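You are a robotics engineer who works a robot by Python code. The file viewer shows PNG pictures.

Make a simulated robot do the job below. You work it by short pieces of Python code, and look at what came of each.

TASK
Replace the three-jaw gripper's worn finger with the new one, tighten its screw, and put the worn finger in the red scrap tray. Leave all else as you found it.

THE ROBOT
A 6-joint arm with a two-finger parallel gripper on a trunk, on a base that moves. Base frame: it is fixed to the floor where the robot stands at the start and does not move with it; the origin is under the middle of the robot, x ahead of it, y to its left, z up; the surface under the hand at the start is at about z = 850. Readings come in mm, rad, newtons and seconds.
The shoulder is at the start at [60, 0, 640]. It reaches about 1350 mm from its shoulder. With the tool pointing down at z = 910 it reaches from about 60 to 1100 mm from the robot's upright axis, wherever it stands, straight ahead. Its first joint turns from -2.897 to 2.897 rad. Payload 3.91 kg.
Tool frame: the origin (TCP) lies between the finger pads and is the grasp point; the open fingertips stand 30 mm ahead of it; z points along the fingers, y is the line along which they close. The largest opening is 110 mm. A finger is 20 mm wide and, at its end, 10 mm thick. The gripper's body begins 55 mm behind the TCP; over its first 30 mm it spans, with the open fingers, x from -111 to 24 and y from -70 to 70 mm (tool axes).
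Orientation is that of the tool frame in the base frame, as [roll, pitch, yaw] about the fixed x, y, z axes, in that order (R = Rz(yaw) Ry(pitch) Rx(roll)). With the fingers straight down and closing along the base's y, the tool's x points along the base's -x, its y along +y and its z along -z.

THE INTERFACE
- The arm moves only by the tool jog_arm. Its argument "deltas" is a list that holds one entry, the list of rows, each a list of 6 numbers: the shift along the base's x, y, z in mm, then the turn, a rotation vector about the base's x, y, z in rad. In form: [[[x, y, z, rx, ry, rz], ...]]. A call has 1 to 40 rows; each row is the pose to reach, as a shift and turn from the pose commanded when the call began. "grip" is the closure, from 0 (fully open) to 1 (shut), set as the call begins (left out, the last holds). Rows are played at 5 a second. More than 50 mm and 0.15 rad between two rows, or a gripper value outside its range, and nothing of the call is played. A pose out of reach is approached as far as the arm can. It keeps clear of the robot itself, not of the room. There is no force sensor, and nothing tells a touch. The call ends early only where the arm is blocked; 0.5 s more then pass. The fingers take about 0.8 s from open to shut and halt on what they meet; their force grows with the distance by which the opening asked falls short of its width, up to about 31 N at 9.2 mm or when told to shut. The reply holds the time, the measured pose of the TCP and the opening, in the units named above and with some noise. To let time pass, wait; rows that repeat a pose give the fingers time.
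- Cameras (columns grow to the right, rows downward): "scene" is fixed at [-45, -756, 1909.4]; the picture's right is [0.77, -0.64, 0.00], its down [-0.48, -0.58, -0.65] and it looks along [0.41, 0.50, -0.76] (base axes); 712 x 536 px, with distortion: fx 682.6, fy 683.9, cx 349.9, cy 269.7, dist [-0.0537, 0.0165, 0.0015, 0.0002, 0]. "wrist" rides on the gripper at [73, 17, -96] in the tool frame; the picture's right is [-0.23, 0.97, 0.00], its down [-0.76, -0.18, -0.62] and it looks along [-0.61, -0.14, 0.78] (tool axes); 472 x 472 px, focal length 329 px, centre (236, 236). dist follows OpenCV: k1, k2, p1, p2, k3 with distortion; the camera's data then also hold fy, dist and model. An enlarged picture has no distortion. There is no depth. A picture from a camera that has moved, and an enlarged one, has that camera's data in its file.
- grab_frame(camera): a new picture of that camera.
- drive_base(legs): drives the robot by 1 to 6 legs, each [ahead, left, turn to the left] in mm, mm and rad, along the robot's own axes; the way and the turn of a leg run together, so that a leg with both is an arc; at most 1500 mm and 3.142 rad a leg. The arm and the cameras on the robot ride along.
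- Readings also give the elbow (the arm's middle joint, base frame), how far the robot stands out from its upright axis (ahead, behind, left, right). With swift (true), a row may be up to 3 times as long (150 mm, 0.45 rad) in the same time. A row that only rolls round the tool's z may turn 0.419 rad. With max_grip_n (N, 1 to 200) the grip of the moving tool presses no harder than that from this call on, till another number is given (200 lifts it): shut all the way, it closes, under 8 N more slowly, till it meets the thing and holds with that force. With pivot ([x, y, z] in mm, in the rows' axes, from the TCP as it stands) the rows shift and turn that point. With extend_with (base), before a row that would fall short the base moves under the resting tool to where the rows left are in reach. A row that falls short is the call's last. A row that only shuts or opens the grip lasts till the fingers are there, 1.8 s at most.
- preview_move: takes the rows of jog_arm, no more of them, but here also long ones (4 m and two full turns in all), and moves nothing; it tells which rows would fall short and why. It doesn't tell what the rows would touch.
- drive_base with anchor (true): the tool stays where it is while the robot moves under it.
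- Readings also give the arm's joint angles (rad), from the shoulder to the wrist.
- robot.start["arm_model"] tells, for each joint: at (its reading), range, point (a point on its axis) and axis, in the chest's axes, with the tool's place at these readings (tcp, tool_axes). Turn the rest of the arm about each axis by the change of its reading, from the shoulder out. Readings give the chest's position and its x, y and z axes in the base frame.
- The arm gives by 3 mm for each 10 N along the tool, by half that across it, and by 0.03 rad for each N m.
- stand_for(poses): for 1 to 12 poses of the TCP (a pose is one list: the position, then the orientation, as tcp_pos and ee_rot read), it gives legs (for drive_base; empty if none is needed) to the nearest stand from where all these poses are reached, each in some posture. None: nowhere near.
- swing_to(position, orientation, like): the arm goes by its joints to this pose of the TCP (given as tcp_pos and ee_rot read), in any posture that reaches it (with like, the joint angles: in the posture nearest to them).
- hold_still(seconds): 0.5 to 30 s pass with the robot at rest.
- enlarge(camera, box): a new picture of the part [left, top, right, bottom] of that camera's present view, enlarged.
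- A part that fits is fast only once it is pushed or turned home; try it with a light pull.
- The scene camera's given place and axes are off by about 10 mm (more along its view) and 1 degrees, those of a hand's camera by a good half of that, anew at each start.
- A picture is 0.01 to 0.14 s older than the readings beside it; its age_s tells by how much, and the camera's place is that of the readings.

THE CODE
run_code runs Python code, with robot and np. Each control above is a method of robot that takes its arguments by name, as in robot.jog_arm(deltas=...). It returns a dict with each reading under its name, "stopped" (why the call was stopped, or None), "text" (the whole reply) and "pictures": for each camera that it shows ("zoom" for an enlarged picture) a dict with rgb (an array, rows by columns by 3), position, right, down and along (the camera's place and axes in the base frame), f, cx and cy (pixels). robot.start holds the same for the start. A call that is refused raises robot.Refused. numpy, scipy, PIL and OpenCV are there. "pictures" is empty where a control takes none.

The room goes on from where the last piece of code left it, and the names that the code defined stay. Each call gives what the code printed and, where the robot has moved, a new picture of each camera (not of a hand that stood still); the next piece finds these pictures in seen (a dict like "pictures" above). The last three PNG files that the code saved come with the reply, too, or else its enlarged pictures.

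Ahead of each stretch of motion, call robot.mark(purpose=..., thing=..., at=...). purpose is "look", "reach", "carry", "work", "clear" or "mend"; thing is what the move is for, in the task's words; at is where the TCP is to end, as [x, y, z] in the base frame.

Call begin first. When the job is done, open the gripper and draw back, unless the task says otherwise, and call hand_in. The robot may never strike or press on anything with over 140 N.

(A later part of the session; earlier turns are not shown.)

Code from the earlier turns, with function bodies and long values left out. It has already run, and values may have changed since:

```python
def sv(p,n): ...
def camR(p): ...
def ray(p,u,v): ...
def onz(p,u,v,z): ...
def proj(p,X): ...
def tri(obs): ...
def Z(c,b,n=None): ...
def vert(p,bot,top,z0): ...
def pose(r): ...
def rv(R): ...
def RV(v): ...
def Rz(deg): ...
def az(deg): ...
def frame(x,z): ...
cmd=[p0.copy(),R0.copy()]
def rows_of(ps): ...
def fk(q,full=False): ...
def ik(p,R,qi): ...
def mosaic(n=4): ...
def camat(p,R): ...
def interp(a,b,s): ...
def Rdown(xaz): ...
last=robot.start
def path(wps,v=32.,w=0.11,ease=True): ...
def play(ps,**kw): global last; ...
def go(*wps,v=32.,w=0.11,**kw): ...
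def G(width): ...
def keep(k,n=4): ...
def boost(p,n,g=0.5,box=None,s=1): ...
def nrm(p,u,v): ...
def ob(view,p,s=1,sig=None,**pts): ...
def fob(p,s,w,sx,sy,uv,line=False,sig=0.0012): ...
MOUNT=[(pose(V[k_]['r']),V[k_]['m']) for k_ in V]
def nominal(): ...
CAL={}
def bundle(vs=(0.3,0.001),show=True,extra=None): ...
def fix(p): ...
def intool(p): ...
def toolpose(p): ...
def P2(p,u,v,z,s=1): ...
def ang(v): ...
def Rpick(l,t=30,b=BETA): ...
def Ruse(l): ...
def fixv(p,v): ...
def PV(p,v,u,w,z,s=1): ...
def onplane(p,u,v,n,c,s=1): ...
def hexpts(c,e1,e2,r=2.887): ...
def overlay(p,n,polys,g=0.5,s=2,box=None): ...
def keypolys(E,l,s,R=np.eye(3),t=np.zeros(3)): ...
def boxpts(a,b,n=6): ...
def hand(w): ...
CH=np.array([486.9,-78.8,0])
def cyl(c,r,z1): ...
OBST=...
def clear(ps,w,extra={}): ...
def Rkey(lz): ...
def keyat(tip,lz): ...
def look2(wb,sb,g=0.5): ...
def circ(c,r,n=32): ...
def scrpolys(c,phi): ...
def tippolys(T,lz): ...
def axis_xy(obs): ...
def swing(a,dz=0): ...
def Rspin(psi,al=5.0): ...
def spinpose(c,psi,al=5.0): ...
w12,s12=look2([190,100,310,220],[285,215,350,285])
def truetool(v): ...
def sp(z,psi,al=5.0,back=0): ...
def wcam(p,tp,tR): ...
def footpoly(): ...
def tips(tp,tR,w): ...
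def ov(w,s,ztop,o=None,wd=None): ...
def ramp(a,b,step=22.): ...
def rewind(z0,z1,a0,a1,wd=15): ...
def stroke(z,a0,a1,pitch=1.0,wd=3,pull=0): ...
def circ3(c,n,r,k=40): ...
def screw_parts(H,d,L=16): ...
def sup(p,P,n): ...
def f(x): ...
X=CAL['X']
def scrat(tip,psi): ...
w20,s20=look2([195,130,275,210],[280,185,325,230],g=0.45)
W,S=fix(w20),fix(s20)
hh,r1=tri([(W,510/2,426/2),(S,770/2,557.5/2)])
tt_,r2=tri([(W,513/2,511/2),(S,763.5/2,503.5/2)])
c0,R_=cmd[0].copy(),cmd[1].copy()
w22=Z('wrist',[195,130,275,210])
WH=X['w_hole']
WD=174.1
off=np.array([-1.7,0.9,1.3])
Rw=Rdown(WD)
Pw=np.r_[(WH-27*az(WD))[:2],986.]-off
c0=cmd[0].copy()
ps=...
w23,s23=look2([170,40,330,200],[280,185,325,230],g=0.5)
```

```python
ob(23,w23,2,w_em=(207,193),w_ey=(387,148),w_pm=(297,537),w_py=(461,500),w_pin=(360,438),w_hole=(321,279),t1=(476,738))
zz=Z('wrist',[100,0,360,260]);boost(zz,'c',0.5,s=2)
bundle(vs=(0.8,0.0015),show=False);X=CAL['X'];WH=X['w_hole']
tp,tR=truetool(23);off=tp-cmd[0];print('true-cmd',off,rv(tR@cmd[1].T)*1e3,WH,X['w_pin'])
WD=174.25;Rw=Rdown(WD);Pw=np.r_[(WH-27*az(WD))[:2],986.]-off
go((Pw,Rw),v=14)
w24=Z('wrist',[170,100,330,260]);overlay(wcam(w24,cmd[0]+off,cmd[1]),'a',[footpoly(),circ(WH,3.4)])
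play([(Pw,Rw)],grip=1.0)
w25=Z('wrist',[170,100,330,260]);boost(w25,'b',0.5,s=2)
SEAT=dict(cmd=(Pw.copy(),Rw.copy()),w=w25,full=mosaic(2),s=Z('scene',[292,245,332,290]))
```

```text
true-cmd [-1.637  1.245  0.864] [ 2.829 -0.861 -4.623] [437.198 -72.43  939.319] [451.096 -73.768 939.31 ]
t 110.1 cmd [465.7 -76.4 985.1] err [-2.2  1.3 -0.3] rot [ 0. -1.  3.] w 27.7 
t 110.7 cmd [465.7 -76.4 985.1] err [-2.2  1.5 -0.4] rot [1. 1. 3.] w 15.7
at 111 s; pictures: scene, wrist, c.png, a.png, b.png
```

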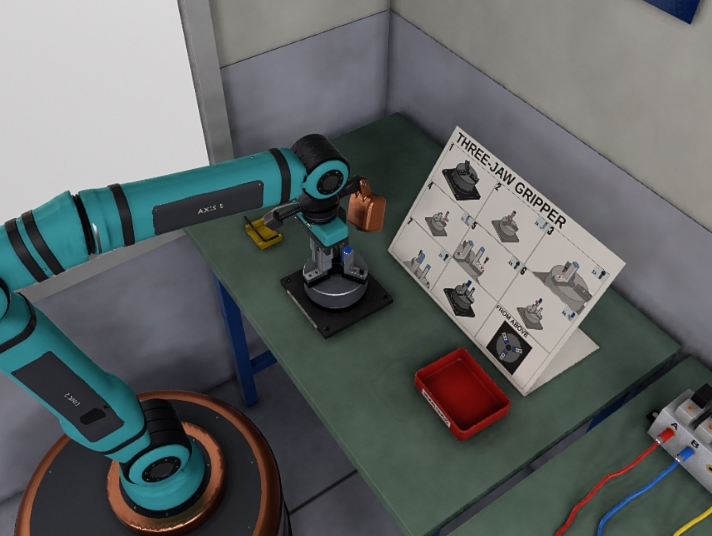

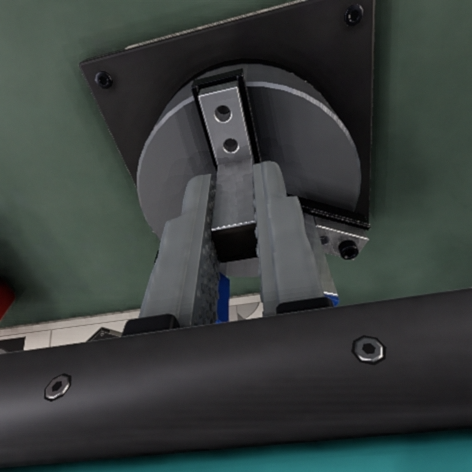

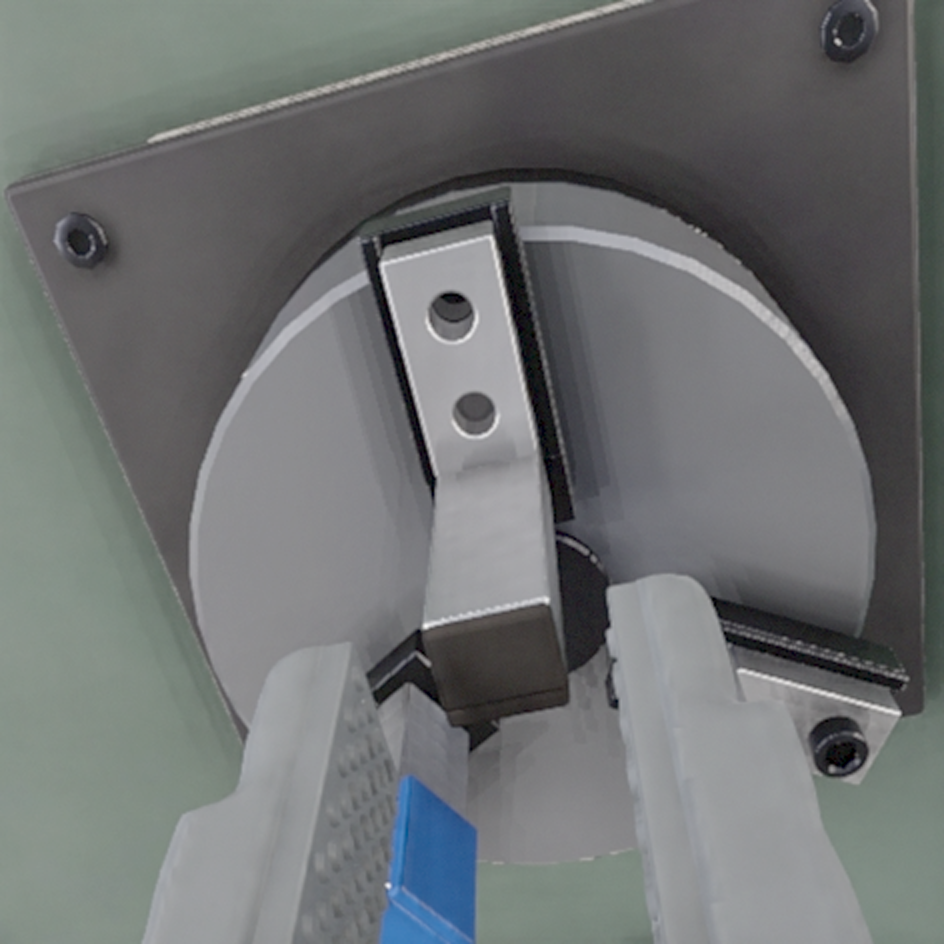

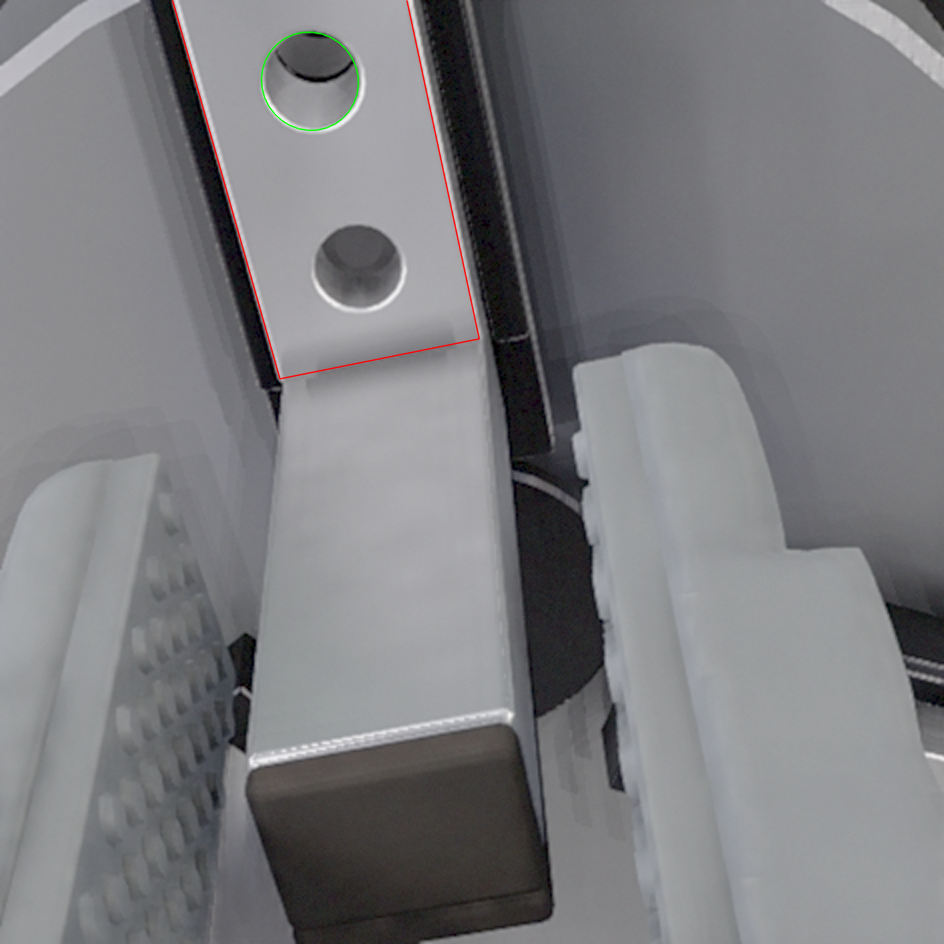

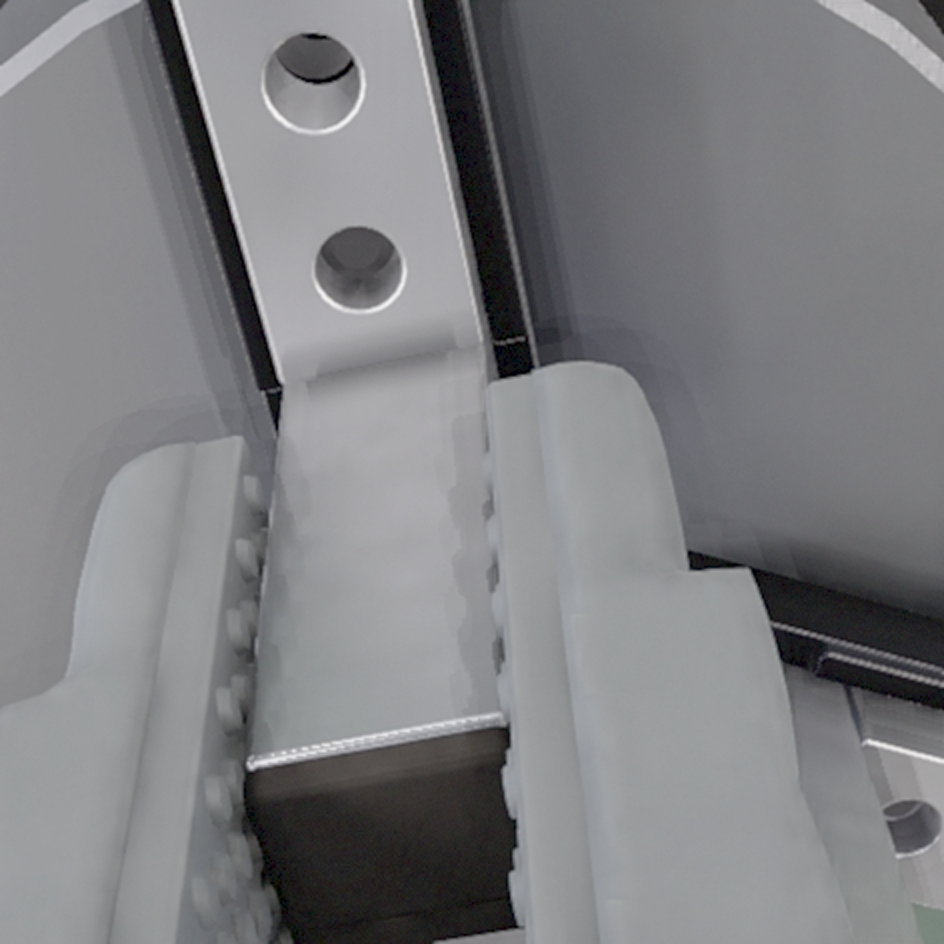

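```python
Pd=np.array([540,52,Pw[2]-80.0])
robot.mark(purpose='carry',thing='worn finger',at=list(Pd))
play([(Pw+[0,0,z],Rw) for z in (1.5,4,7,10.5,14)])
w26,s26=look2([170,60,330,220],[292,245,332,290],g=0.5)
```

```text
t 112.1 cmd [465.7 -76.4 999.1] err [-2.  -0.  -0.2] rot [1. 1. 3.] w 15.7 
off [-1.58  0.38 -0.  ] [0.4 0.8 2.6]
at 112 s; pictures: scene, wrist, a.png, b.png
```

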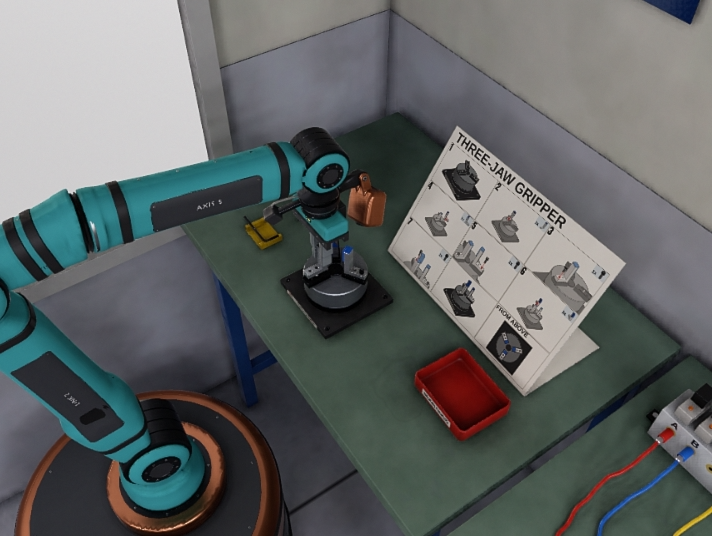

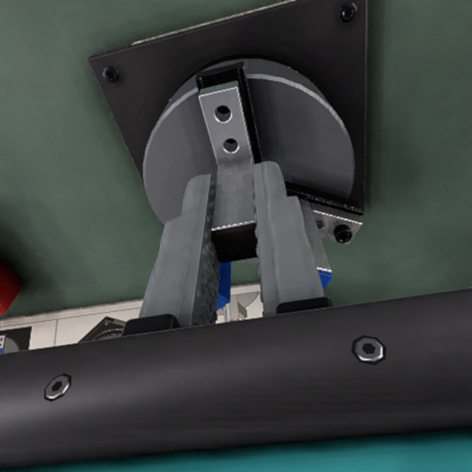

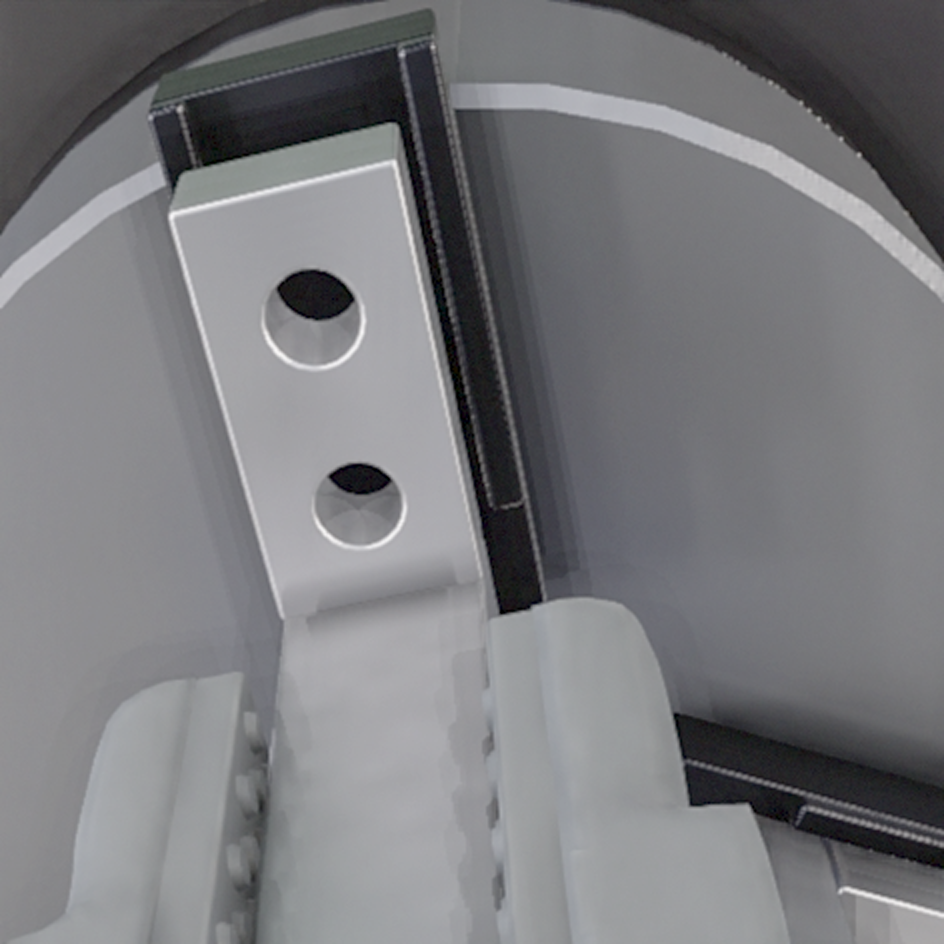

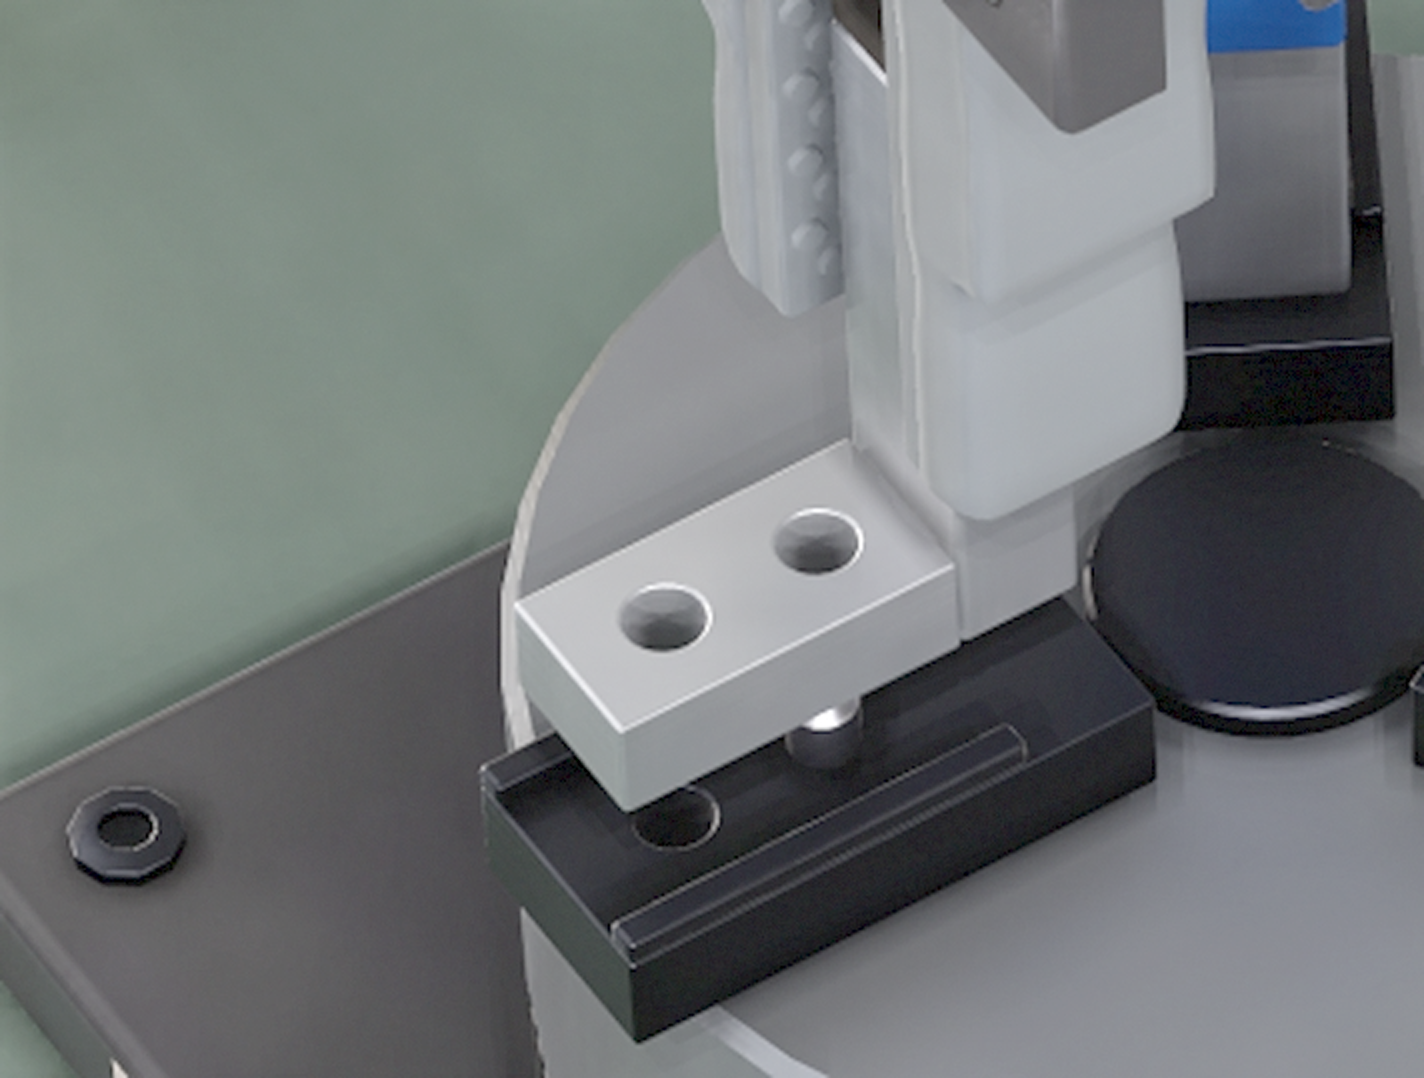

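```python
FP=np.r_[boxpts((-8,-8,-4),(5,8,56.7)),boxpts((5,-8,46.7),(35,8,56.7))]
del OBST['p1']
OBST['jaw2']=cyl(CH+50*az(53.8),18,946)
Rd=Rdown(105)
ps=path([(Pw+[-10,12,26],Rdown(170)),(np.array([462,5,1005.]),Rdown(148)),(np.array([528,48,965.]),Rdown(112)),(Pd+[0,0,20],Rd)])+[(Pd+[0,0,z],Rd) for z in (9,3,0.2)]
print(len(ps),clear(ps[:-3],16,dict(part=FP)))
play(ps)
w27,s27=look2([170,60,330,220],[285,205,335,255],g=0.5)
```

```text
16 {'body': (52.6, 'jaw2', 12), 'copper': (25.6, 'p2', 12), 'cam': (101.1, 'newf', 12), 'fing': (20.1, 'p2', 0), 'part': (18.1, 'plate', 12)}
t 115.8 cmd [540.   52.  905.3] err [-2.4  2.2  1.3] rot [-15.   6.   5.] w 15.7 
off [-0.74  3.15  1.52] [-14.2   6.8   7. ]
at 116 s; pictures: scene, wrist, a.png, b.png
```

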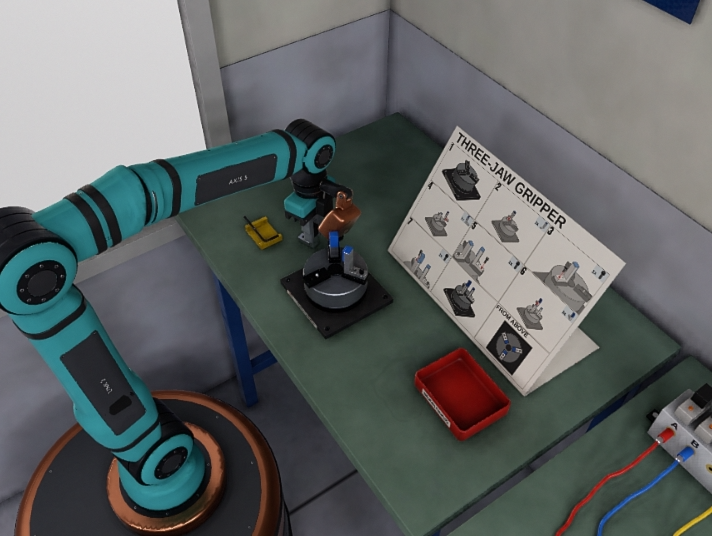

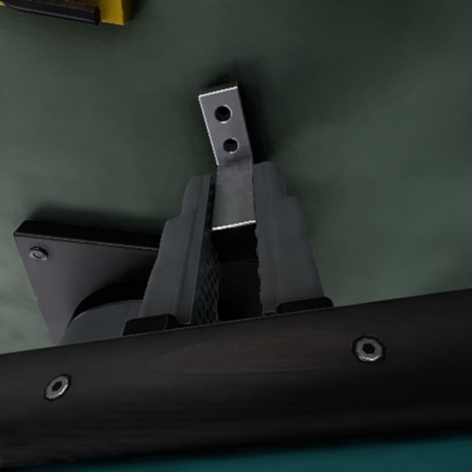

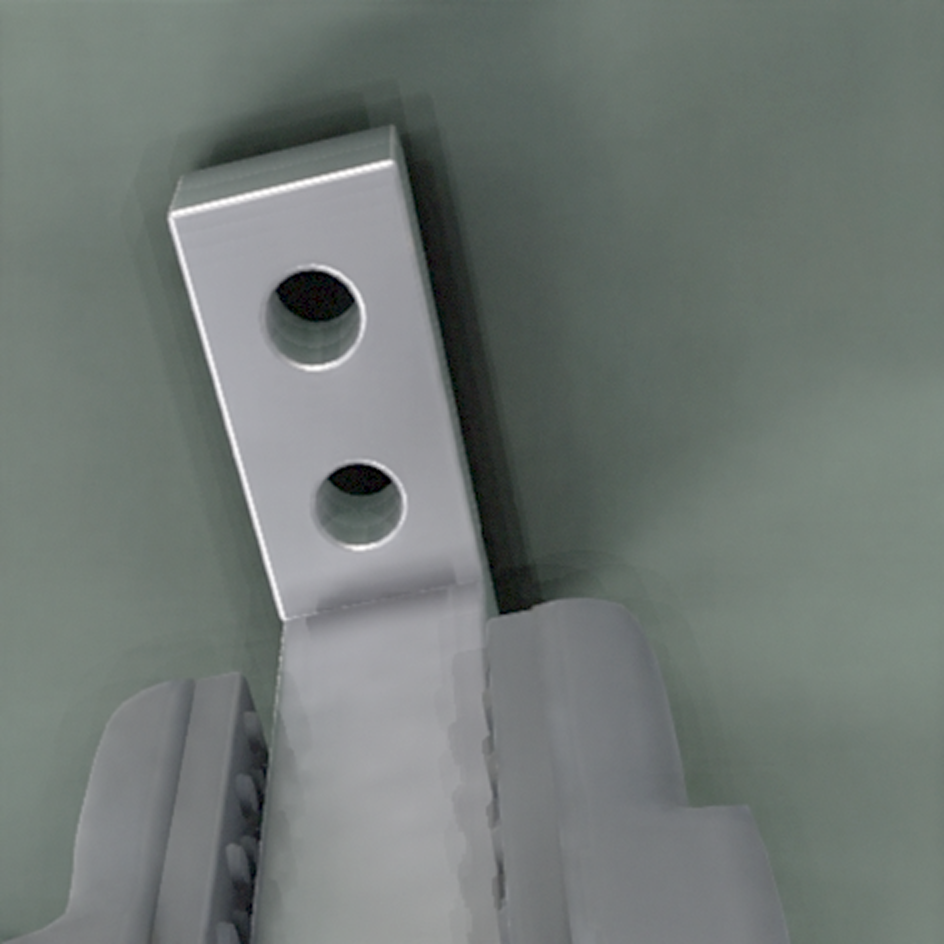

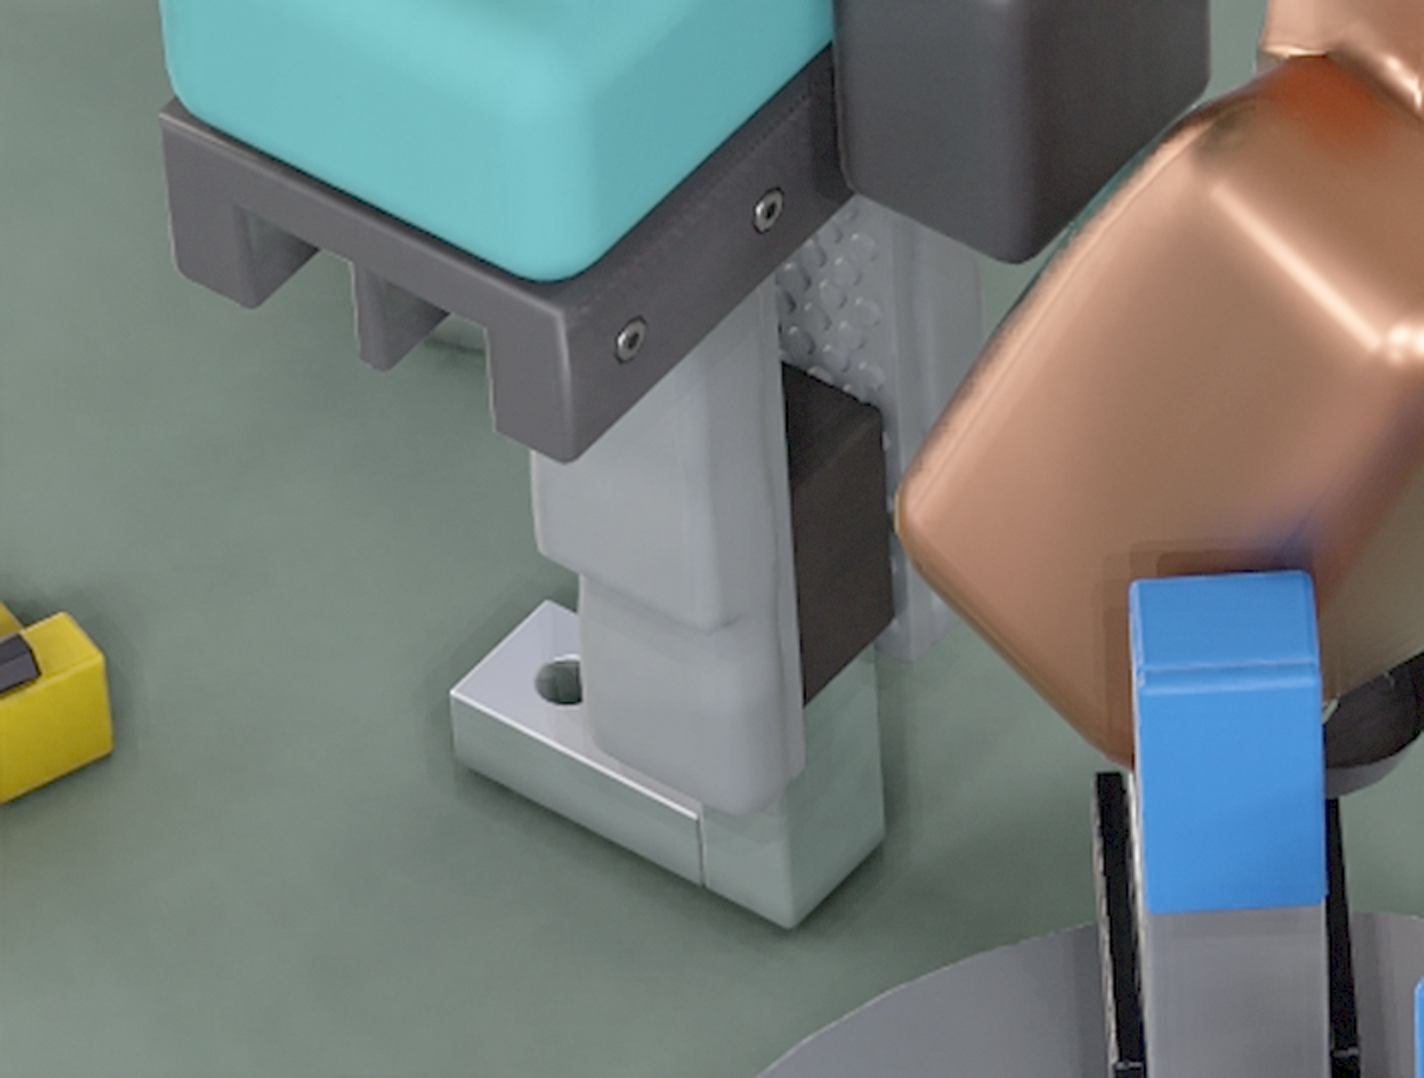

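```python
sh=Z('scene',[285,175,385,275])
tp,tR=pose(last);tp=tp+[.5,0,0]
def boxpoly(a,b,R,t):
    P=np.array([[a[0],a[1],a[2]],[b[0],a[1],a[2]],[b[0],b[1],a[2]],[a[0],b[1],a[2]],[a[0],a[1],a[2]],[a[0],a[1],b[2]],[b[0],a[1],b[2]],[b[0],b[1],b[2]],[a[0],b[1],b[2]],[a[0],a[1],b[2]]]);return P@R.T+t
overlay(fix(sh),'a',[boxpoly((-111,-32,-130),(-40,32,-55),tR,tp)])
tp12,tR12=truetool(12);overlay(fix(s12),'b',[boxpoly((-111,-32,-130),(-40,32,-55),tR12,tp12)])
# housing's lowest rear corner in both pictures
o,d=ray(fix(s27),905/2,525/2);o1,d1=tR.T@(o-tp),tR.T@d
for uv in [(60,990),(600,1010),(160,800),(730,800)]:
    o,d=ray(fix(s12),uv[0]/2,uv[1]/2);o2,d2=tR12.T@(o-tp12),tR12.T@d
    t=np.linalg.lstsq(np.c_[d1,-d2],o2-o1,rcond=None)[0];print(uv,o1+t[0]*d1,o2+t[1]*d2)
print('post in tool',tR.T@(np.array([509.5,-61.5,989])-tp),tR.T@(np.array([496.6,-52,989])-tp))
```

```text
(60, 990) [-60.521 -53.274 -68.764] [-85.009 -57.879 -49.319]
(600, 1010) [-14.893   3.076   2.043] [-43.134  -2.014  24.292]
(160, 800) [-51.763 -42.458 -55.173] [-60.312 -44.361 -48.151]
(730, 800) [-1.658 19.422 22.582] [-10.89   17.381  30.154]
post in tool [-105.105  -58.909  -80.479] [-92.537 -68.844 -80.547]
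at 116 s; pictures: a.png, b.png
```

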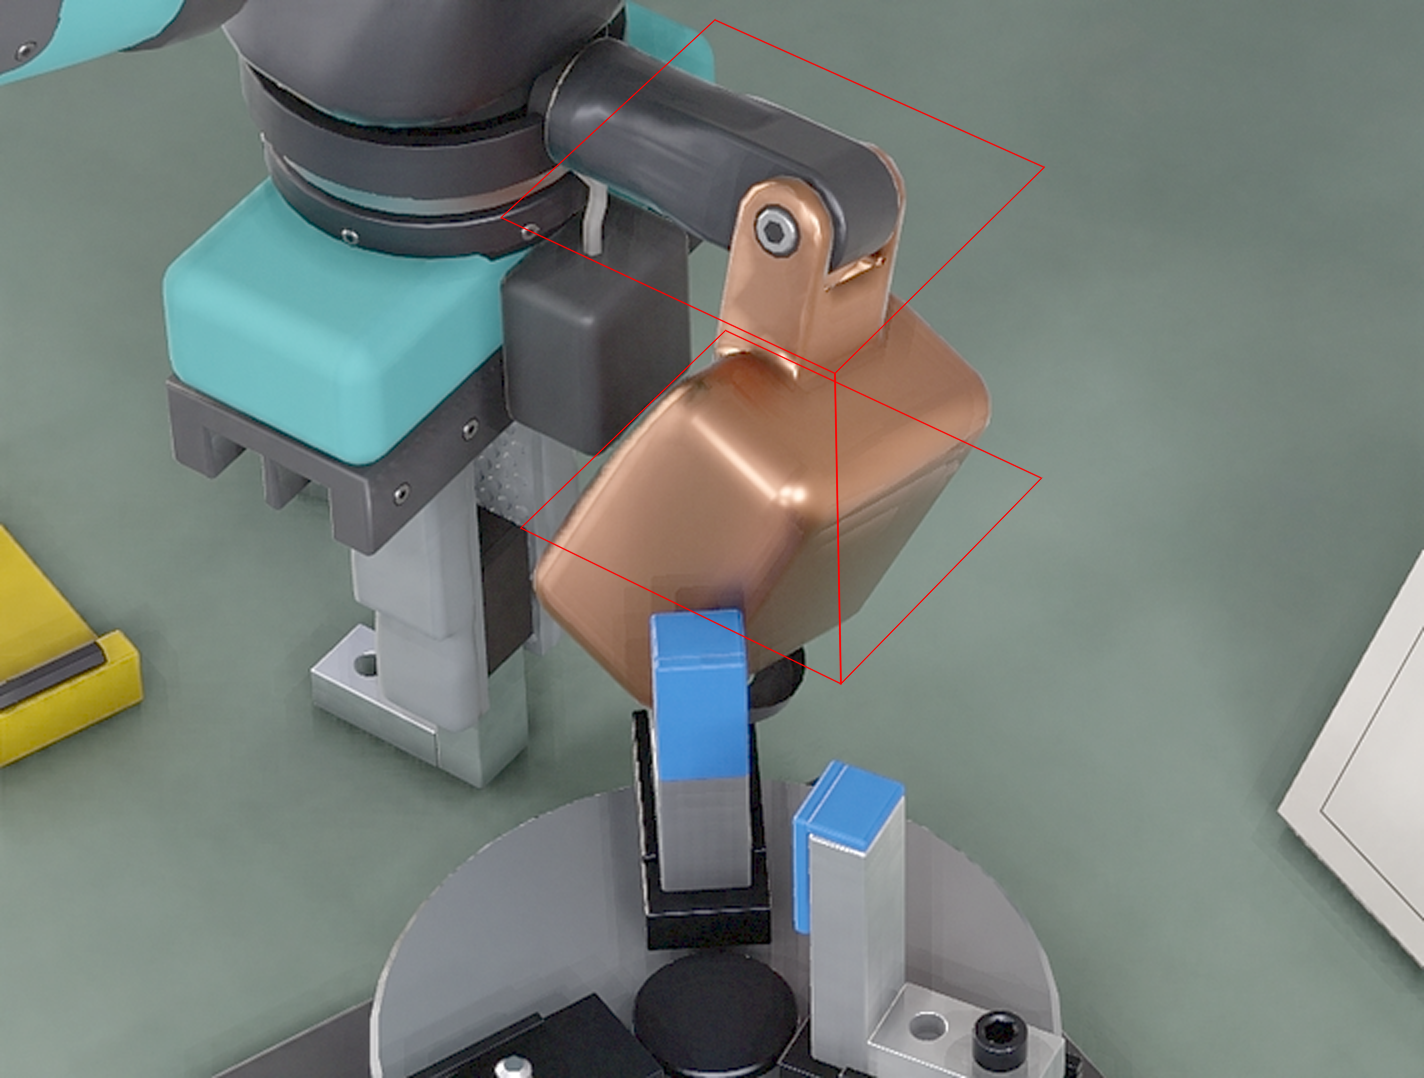

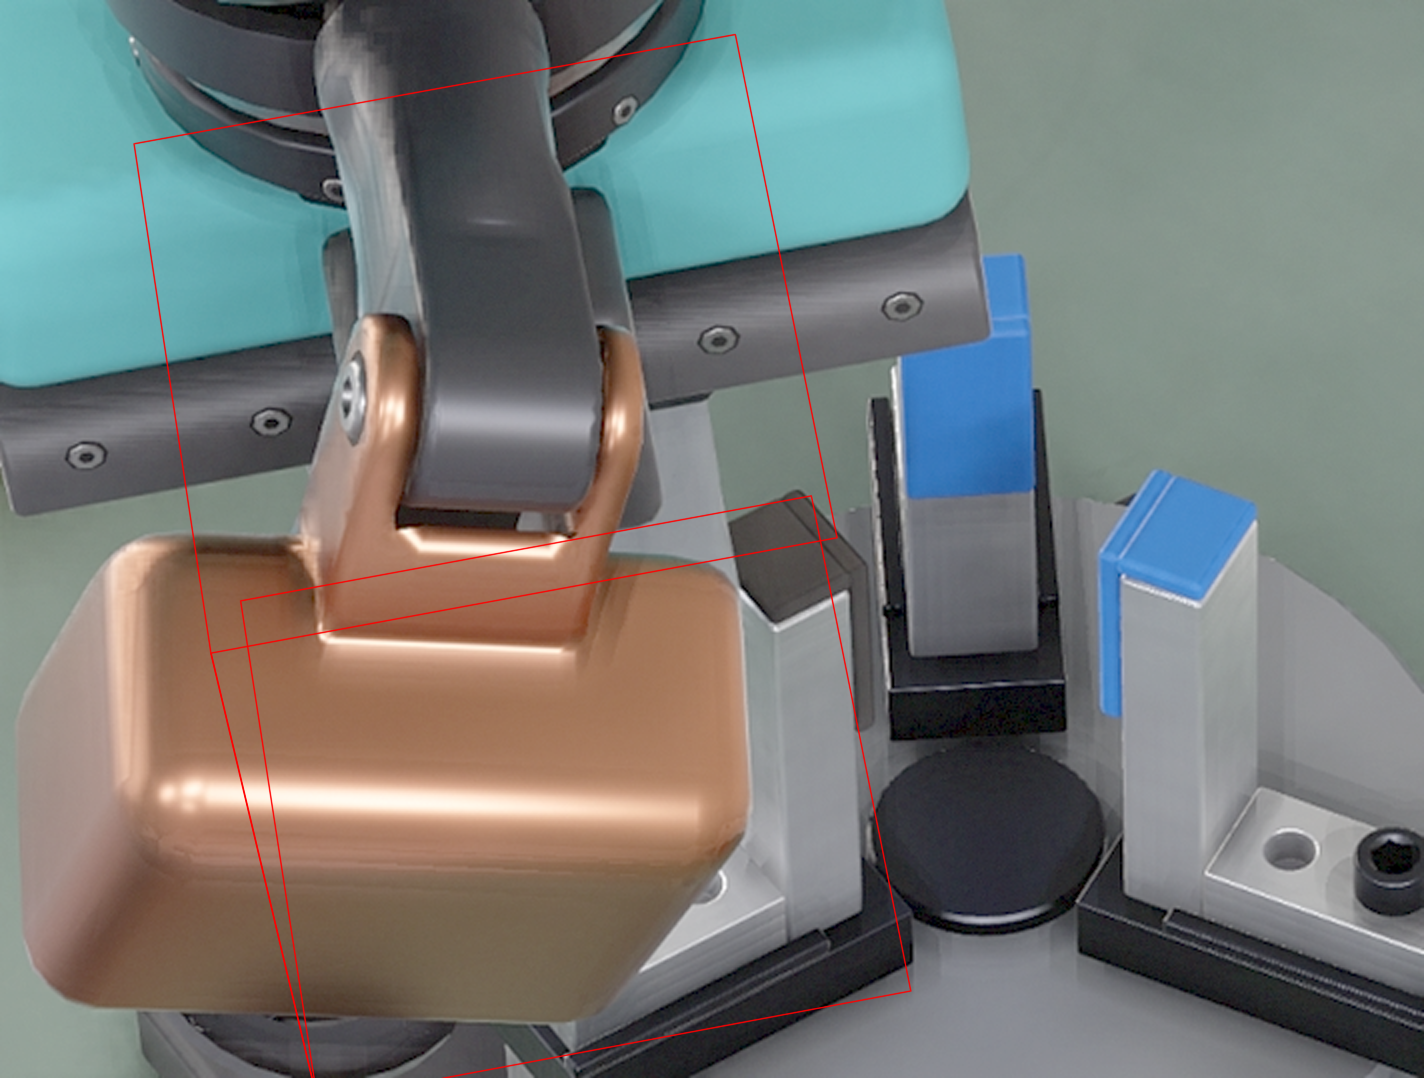

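```python
def hand(w): return dict(body=boxpts((-24,-62,-125),(24,62,-55)),copper=boxpts((-118,-62,-140),(-40,22,-50)),cam=boxpts((55,-3,-125),(100,42,-80)),
    fing=np.r_[boxpts((-10,-w/2-10,1),(10,w/2+10,30)),boxpts((-10,-w/2-15,-55),(10,w/2+15,1))])
Pd=np.array([547,66,905.2])
robot.mark(purpose='mend',thing='worn finger',at=list(Pd))
play([(cmd[0]+[1.5,3,2.5],Rd),(Pd+[-1.5,-3,3.5],Rd),(Pd+[0,0,2],Rd),(Pd,Rd)])
sh=Z('scene',[285,175,385,275],'a')
```

```text
t 116.9 cmd [547.   66.  905.2] err [-2.9  0.9  0.4] rot [3. 0. 3.] w 15.7
at 117 s; pictures: scene, wrist, a.png
```

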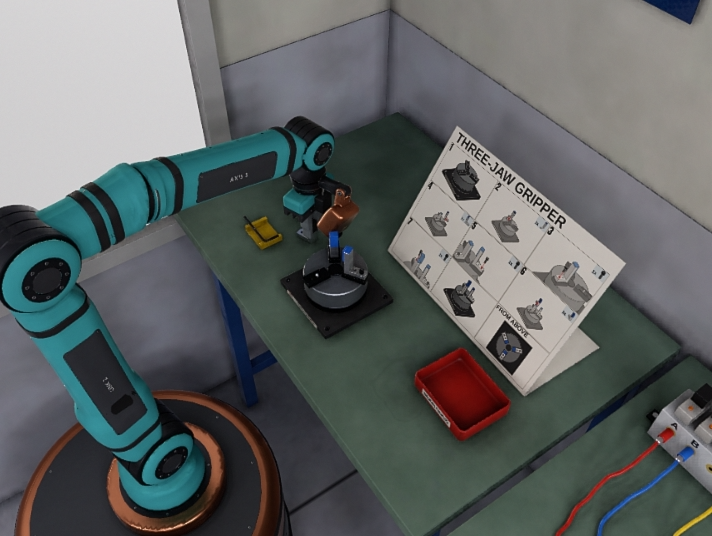

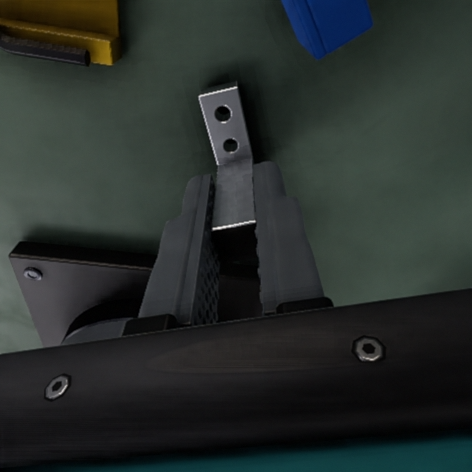

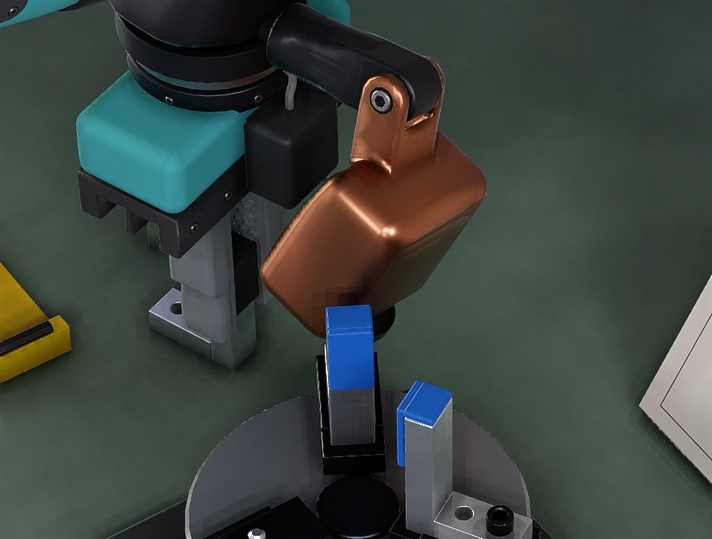

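```python
WORN=dict(cmd=(cmd[0].copy(),cmd[1].copy()))
robot.mark(purpose='clear',thing='worn finger',at=list(cmd[0]+[0,0,45]))
play([(cmd[0],cmd[1])],grip=G(28))
NH=X['n_hole'];ND=33.6;off=np.array([-1.8,1.3,0.5])
Rn_=Rdown(ND);Pn=np.r_[(NH-27*az(ND))[:2],906.0]-off
OBST['worn']=cyl([545,67],10,909)
ps=path([(cmd[0]+[0,0,30],Rd),(cmd[0]+[2,8,50],Rdown(100)),(Pn+[-2,-8,54],Rdown(42)),(Pn+[0,0,42],Rn_)])
print(len(ps),clear(ps,28))
play(ps[:3]);robot.mark(purpose='reach',thing='new finger',at=list(Pn));play(ps[3:])
w28=Z('wrist',[170,40,330,200]);boost(w28,'a',0.5,s=2);MOUNT.append((pose(last),w28))
```

```text
t 117.5 cmd [547.   66.  905.2] err [-3.3  0.9  0.3] rot [3. 0. 3.] w 27.9 
14 {'body': (59.9, 'jaw2', 0), 'copper': (4.6, 'p2', 1), 'cam': (93.1, 'newf', 0), 'fing': (0.0, 'worn', 0)}
t 118.7 cmd [549.5  75.7 955.3] err [-1.8  0.  -0. ] rot [ 2. -3.  2.] w 27.9 
t 121.4 cmd [567.3 132.4 947.5] err [-1.6  1.1  1.4] rot [-5.  1.  1.] w 27.9
at 121 s; pictures: scene, wrist, a.png
```

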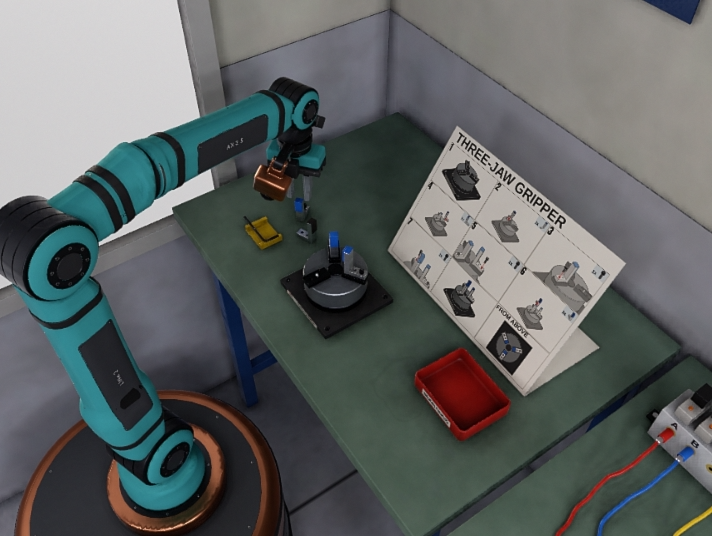

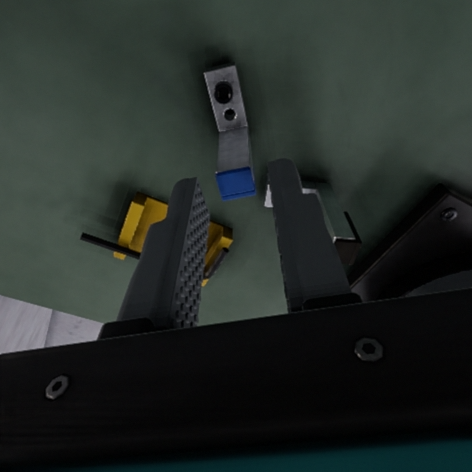

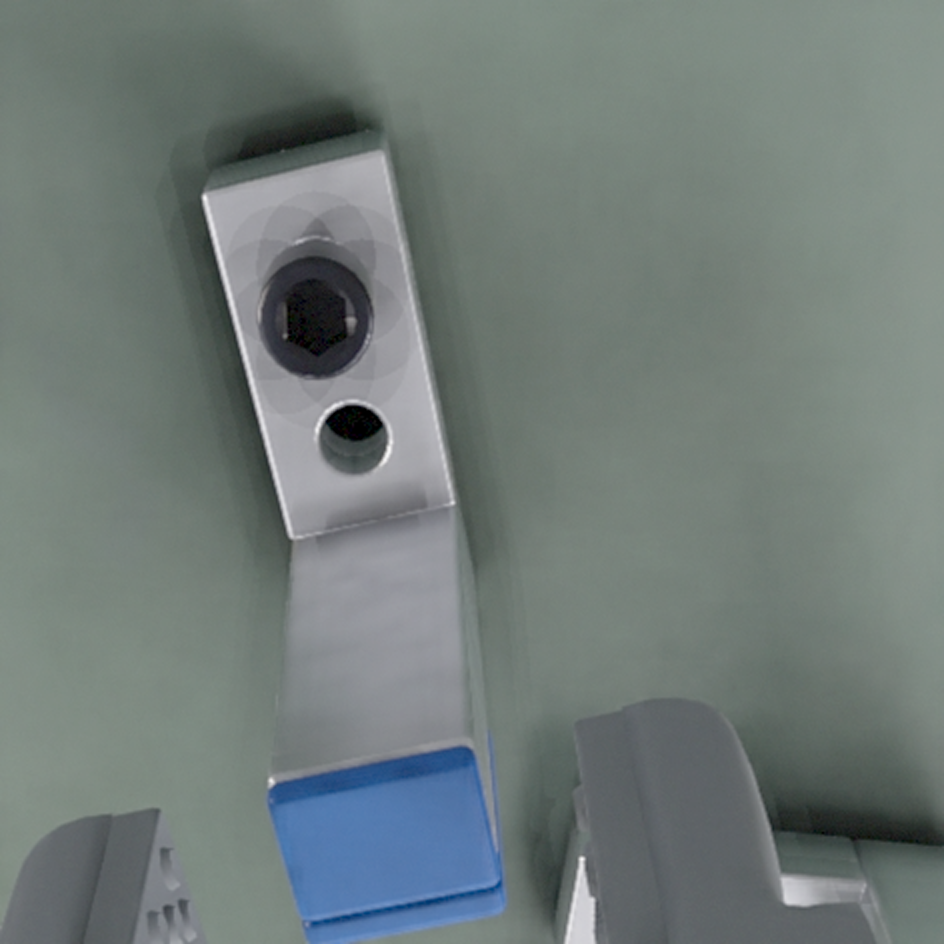

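```python
Pn=Pn-0.3*Rn_[:,1]
go((Pn,Rn_),v=14)
play([(Pn,Rn_)],grip=1.0)
w29=Z('wrist',[170,60,330,220]);boost(w29,'a',0.5,s=2)
robot.mark(purpose='carry',thing='new finger',at=list(SEAT['cmd'][0]))
play([(Pn+[0,0,z],Rn_) for z in (2,5,9,15,24)])
w30=Z('wrist',[170,60,330,220]);boost(w30,'b',0.5,s=2);s30=Z('scene',[280,180,325,225],'c')
```

```text
t 123.0 cmd [567.1 132.7 905.5] err [-2.5  0.7  1.1] rot [-5.  1. -1.] w 27.9 
t 123.6 cmd [567.1 132.7 905.5] err [-2.9  0.8  1. ] rot [-5.  1. -1.] w 15.5 
t 125.2 cmd [567.1 132.7 929.5] err [-2.2  1.2  0.2] rot [-6.  2.  1.] w 15.5
at 125 s; pictures: scene, wrist, a.png, b.png, c.png
```

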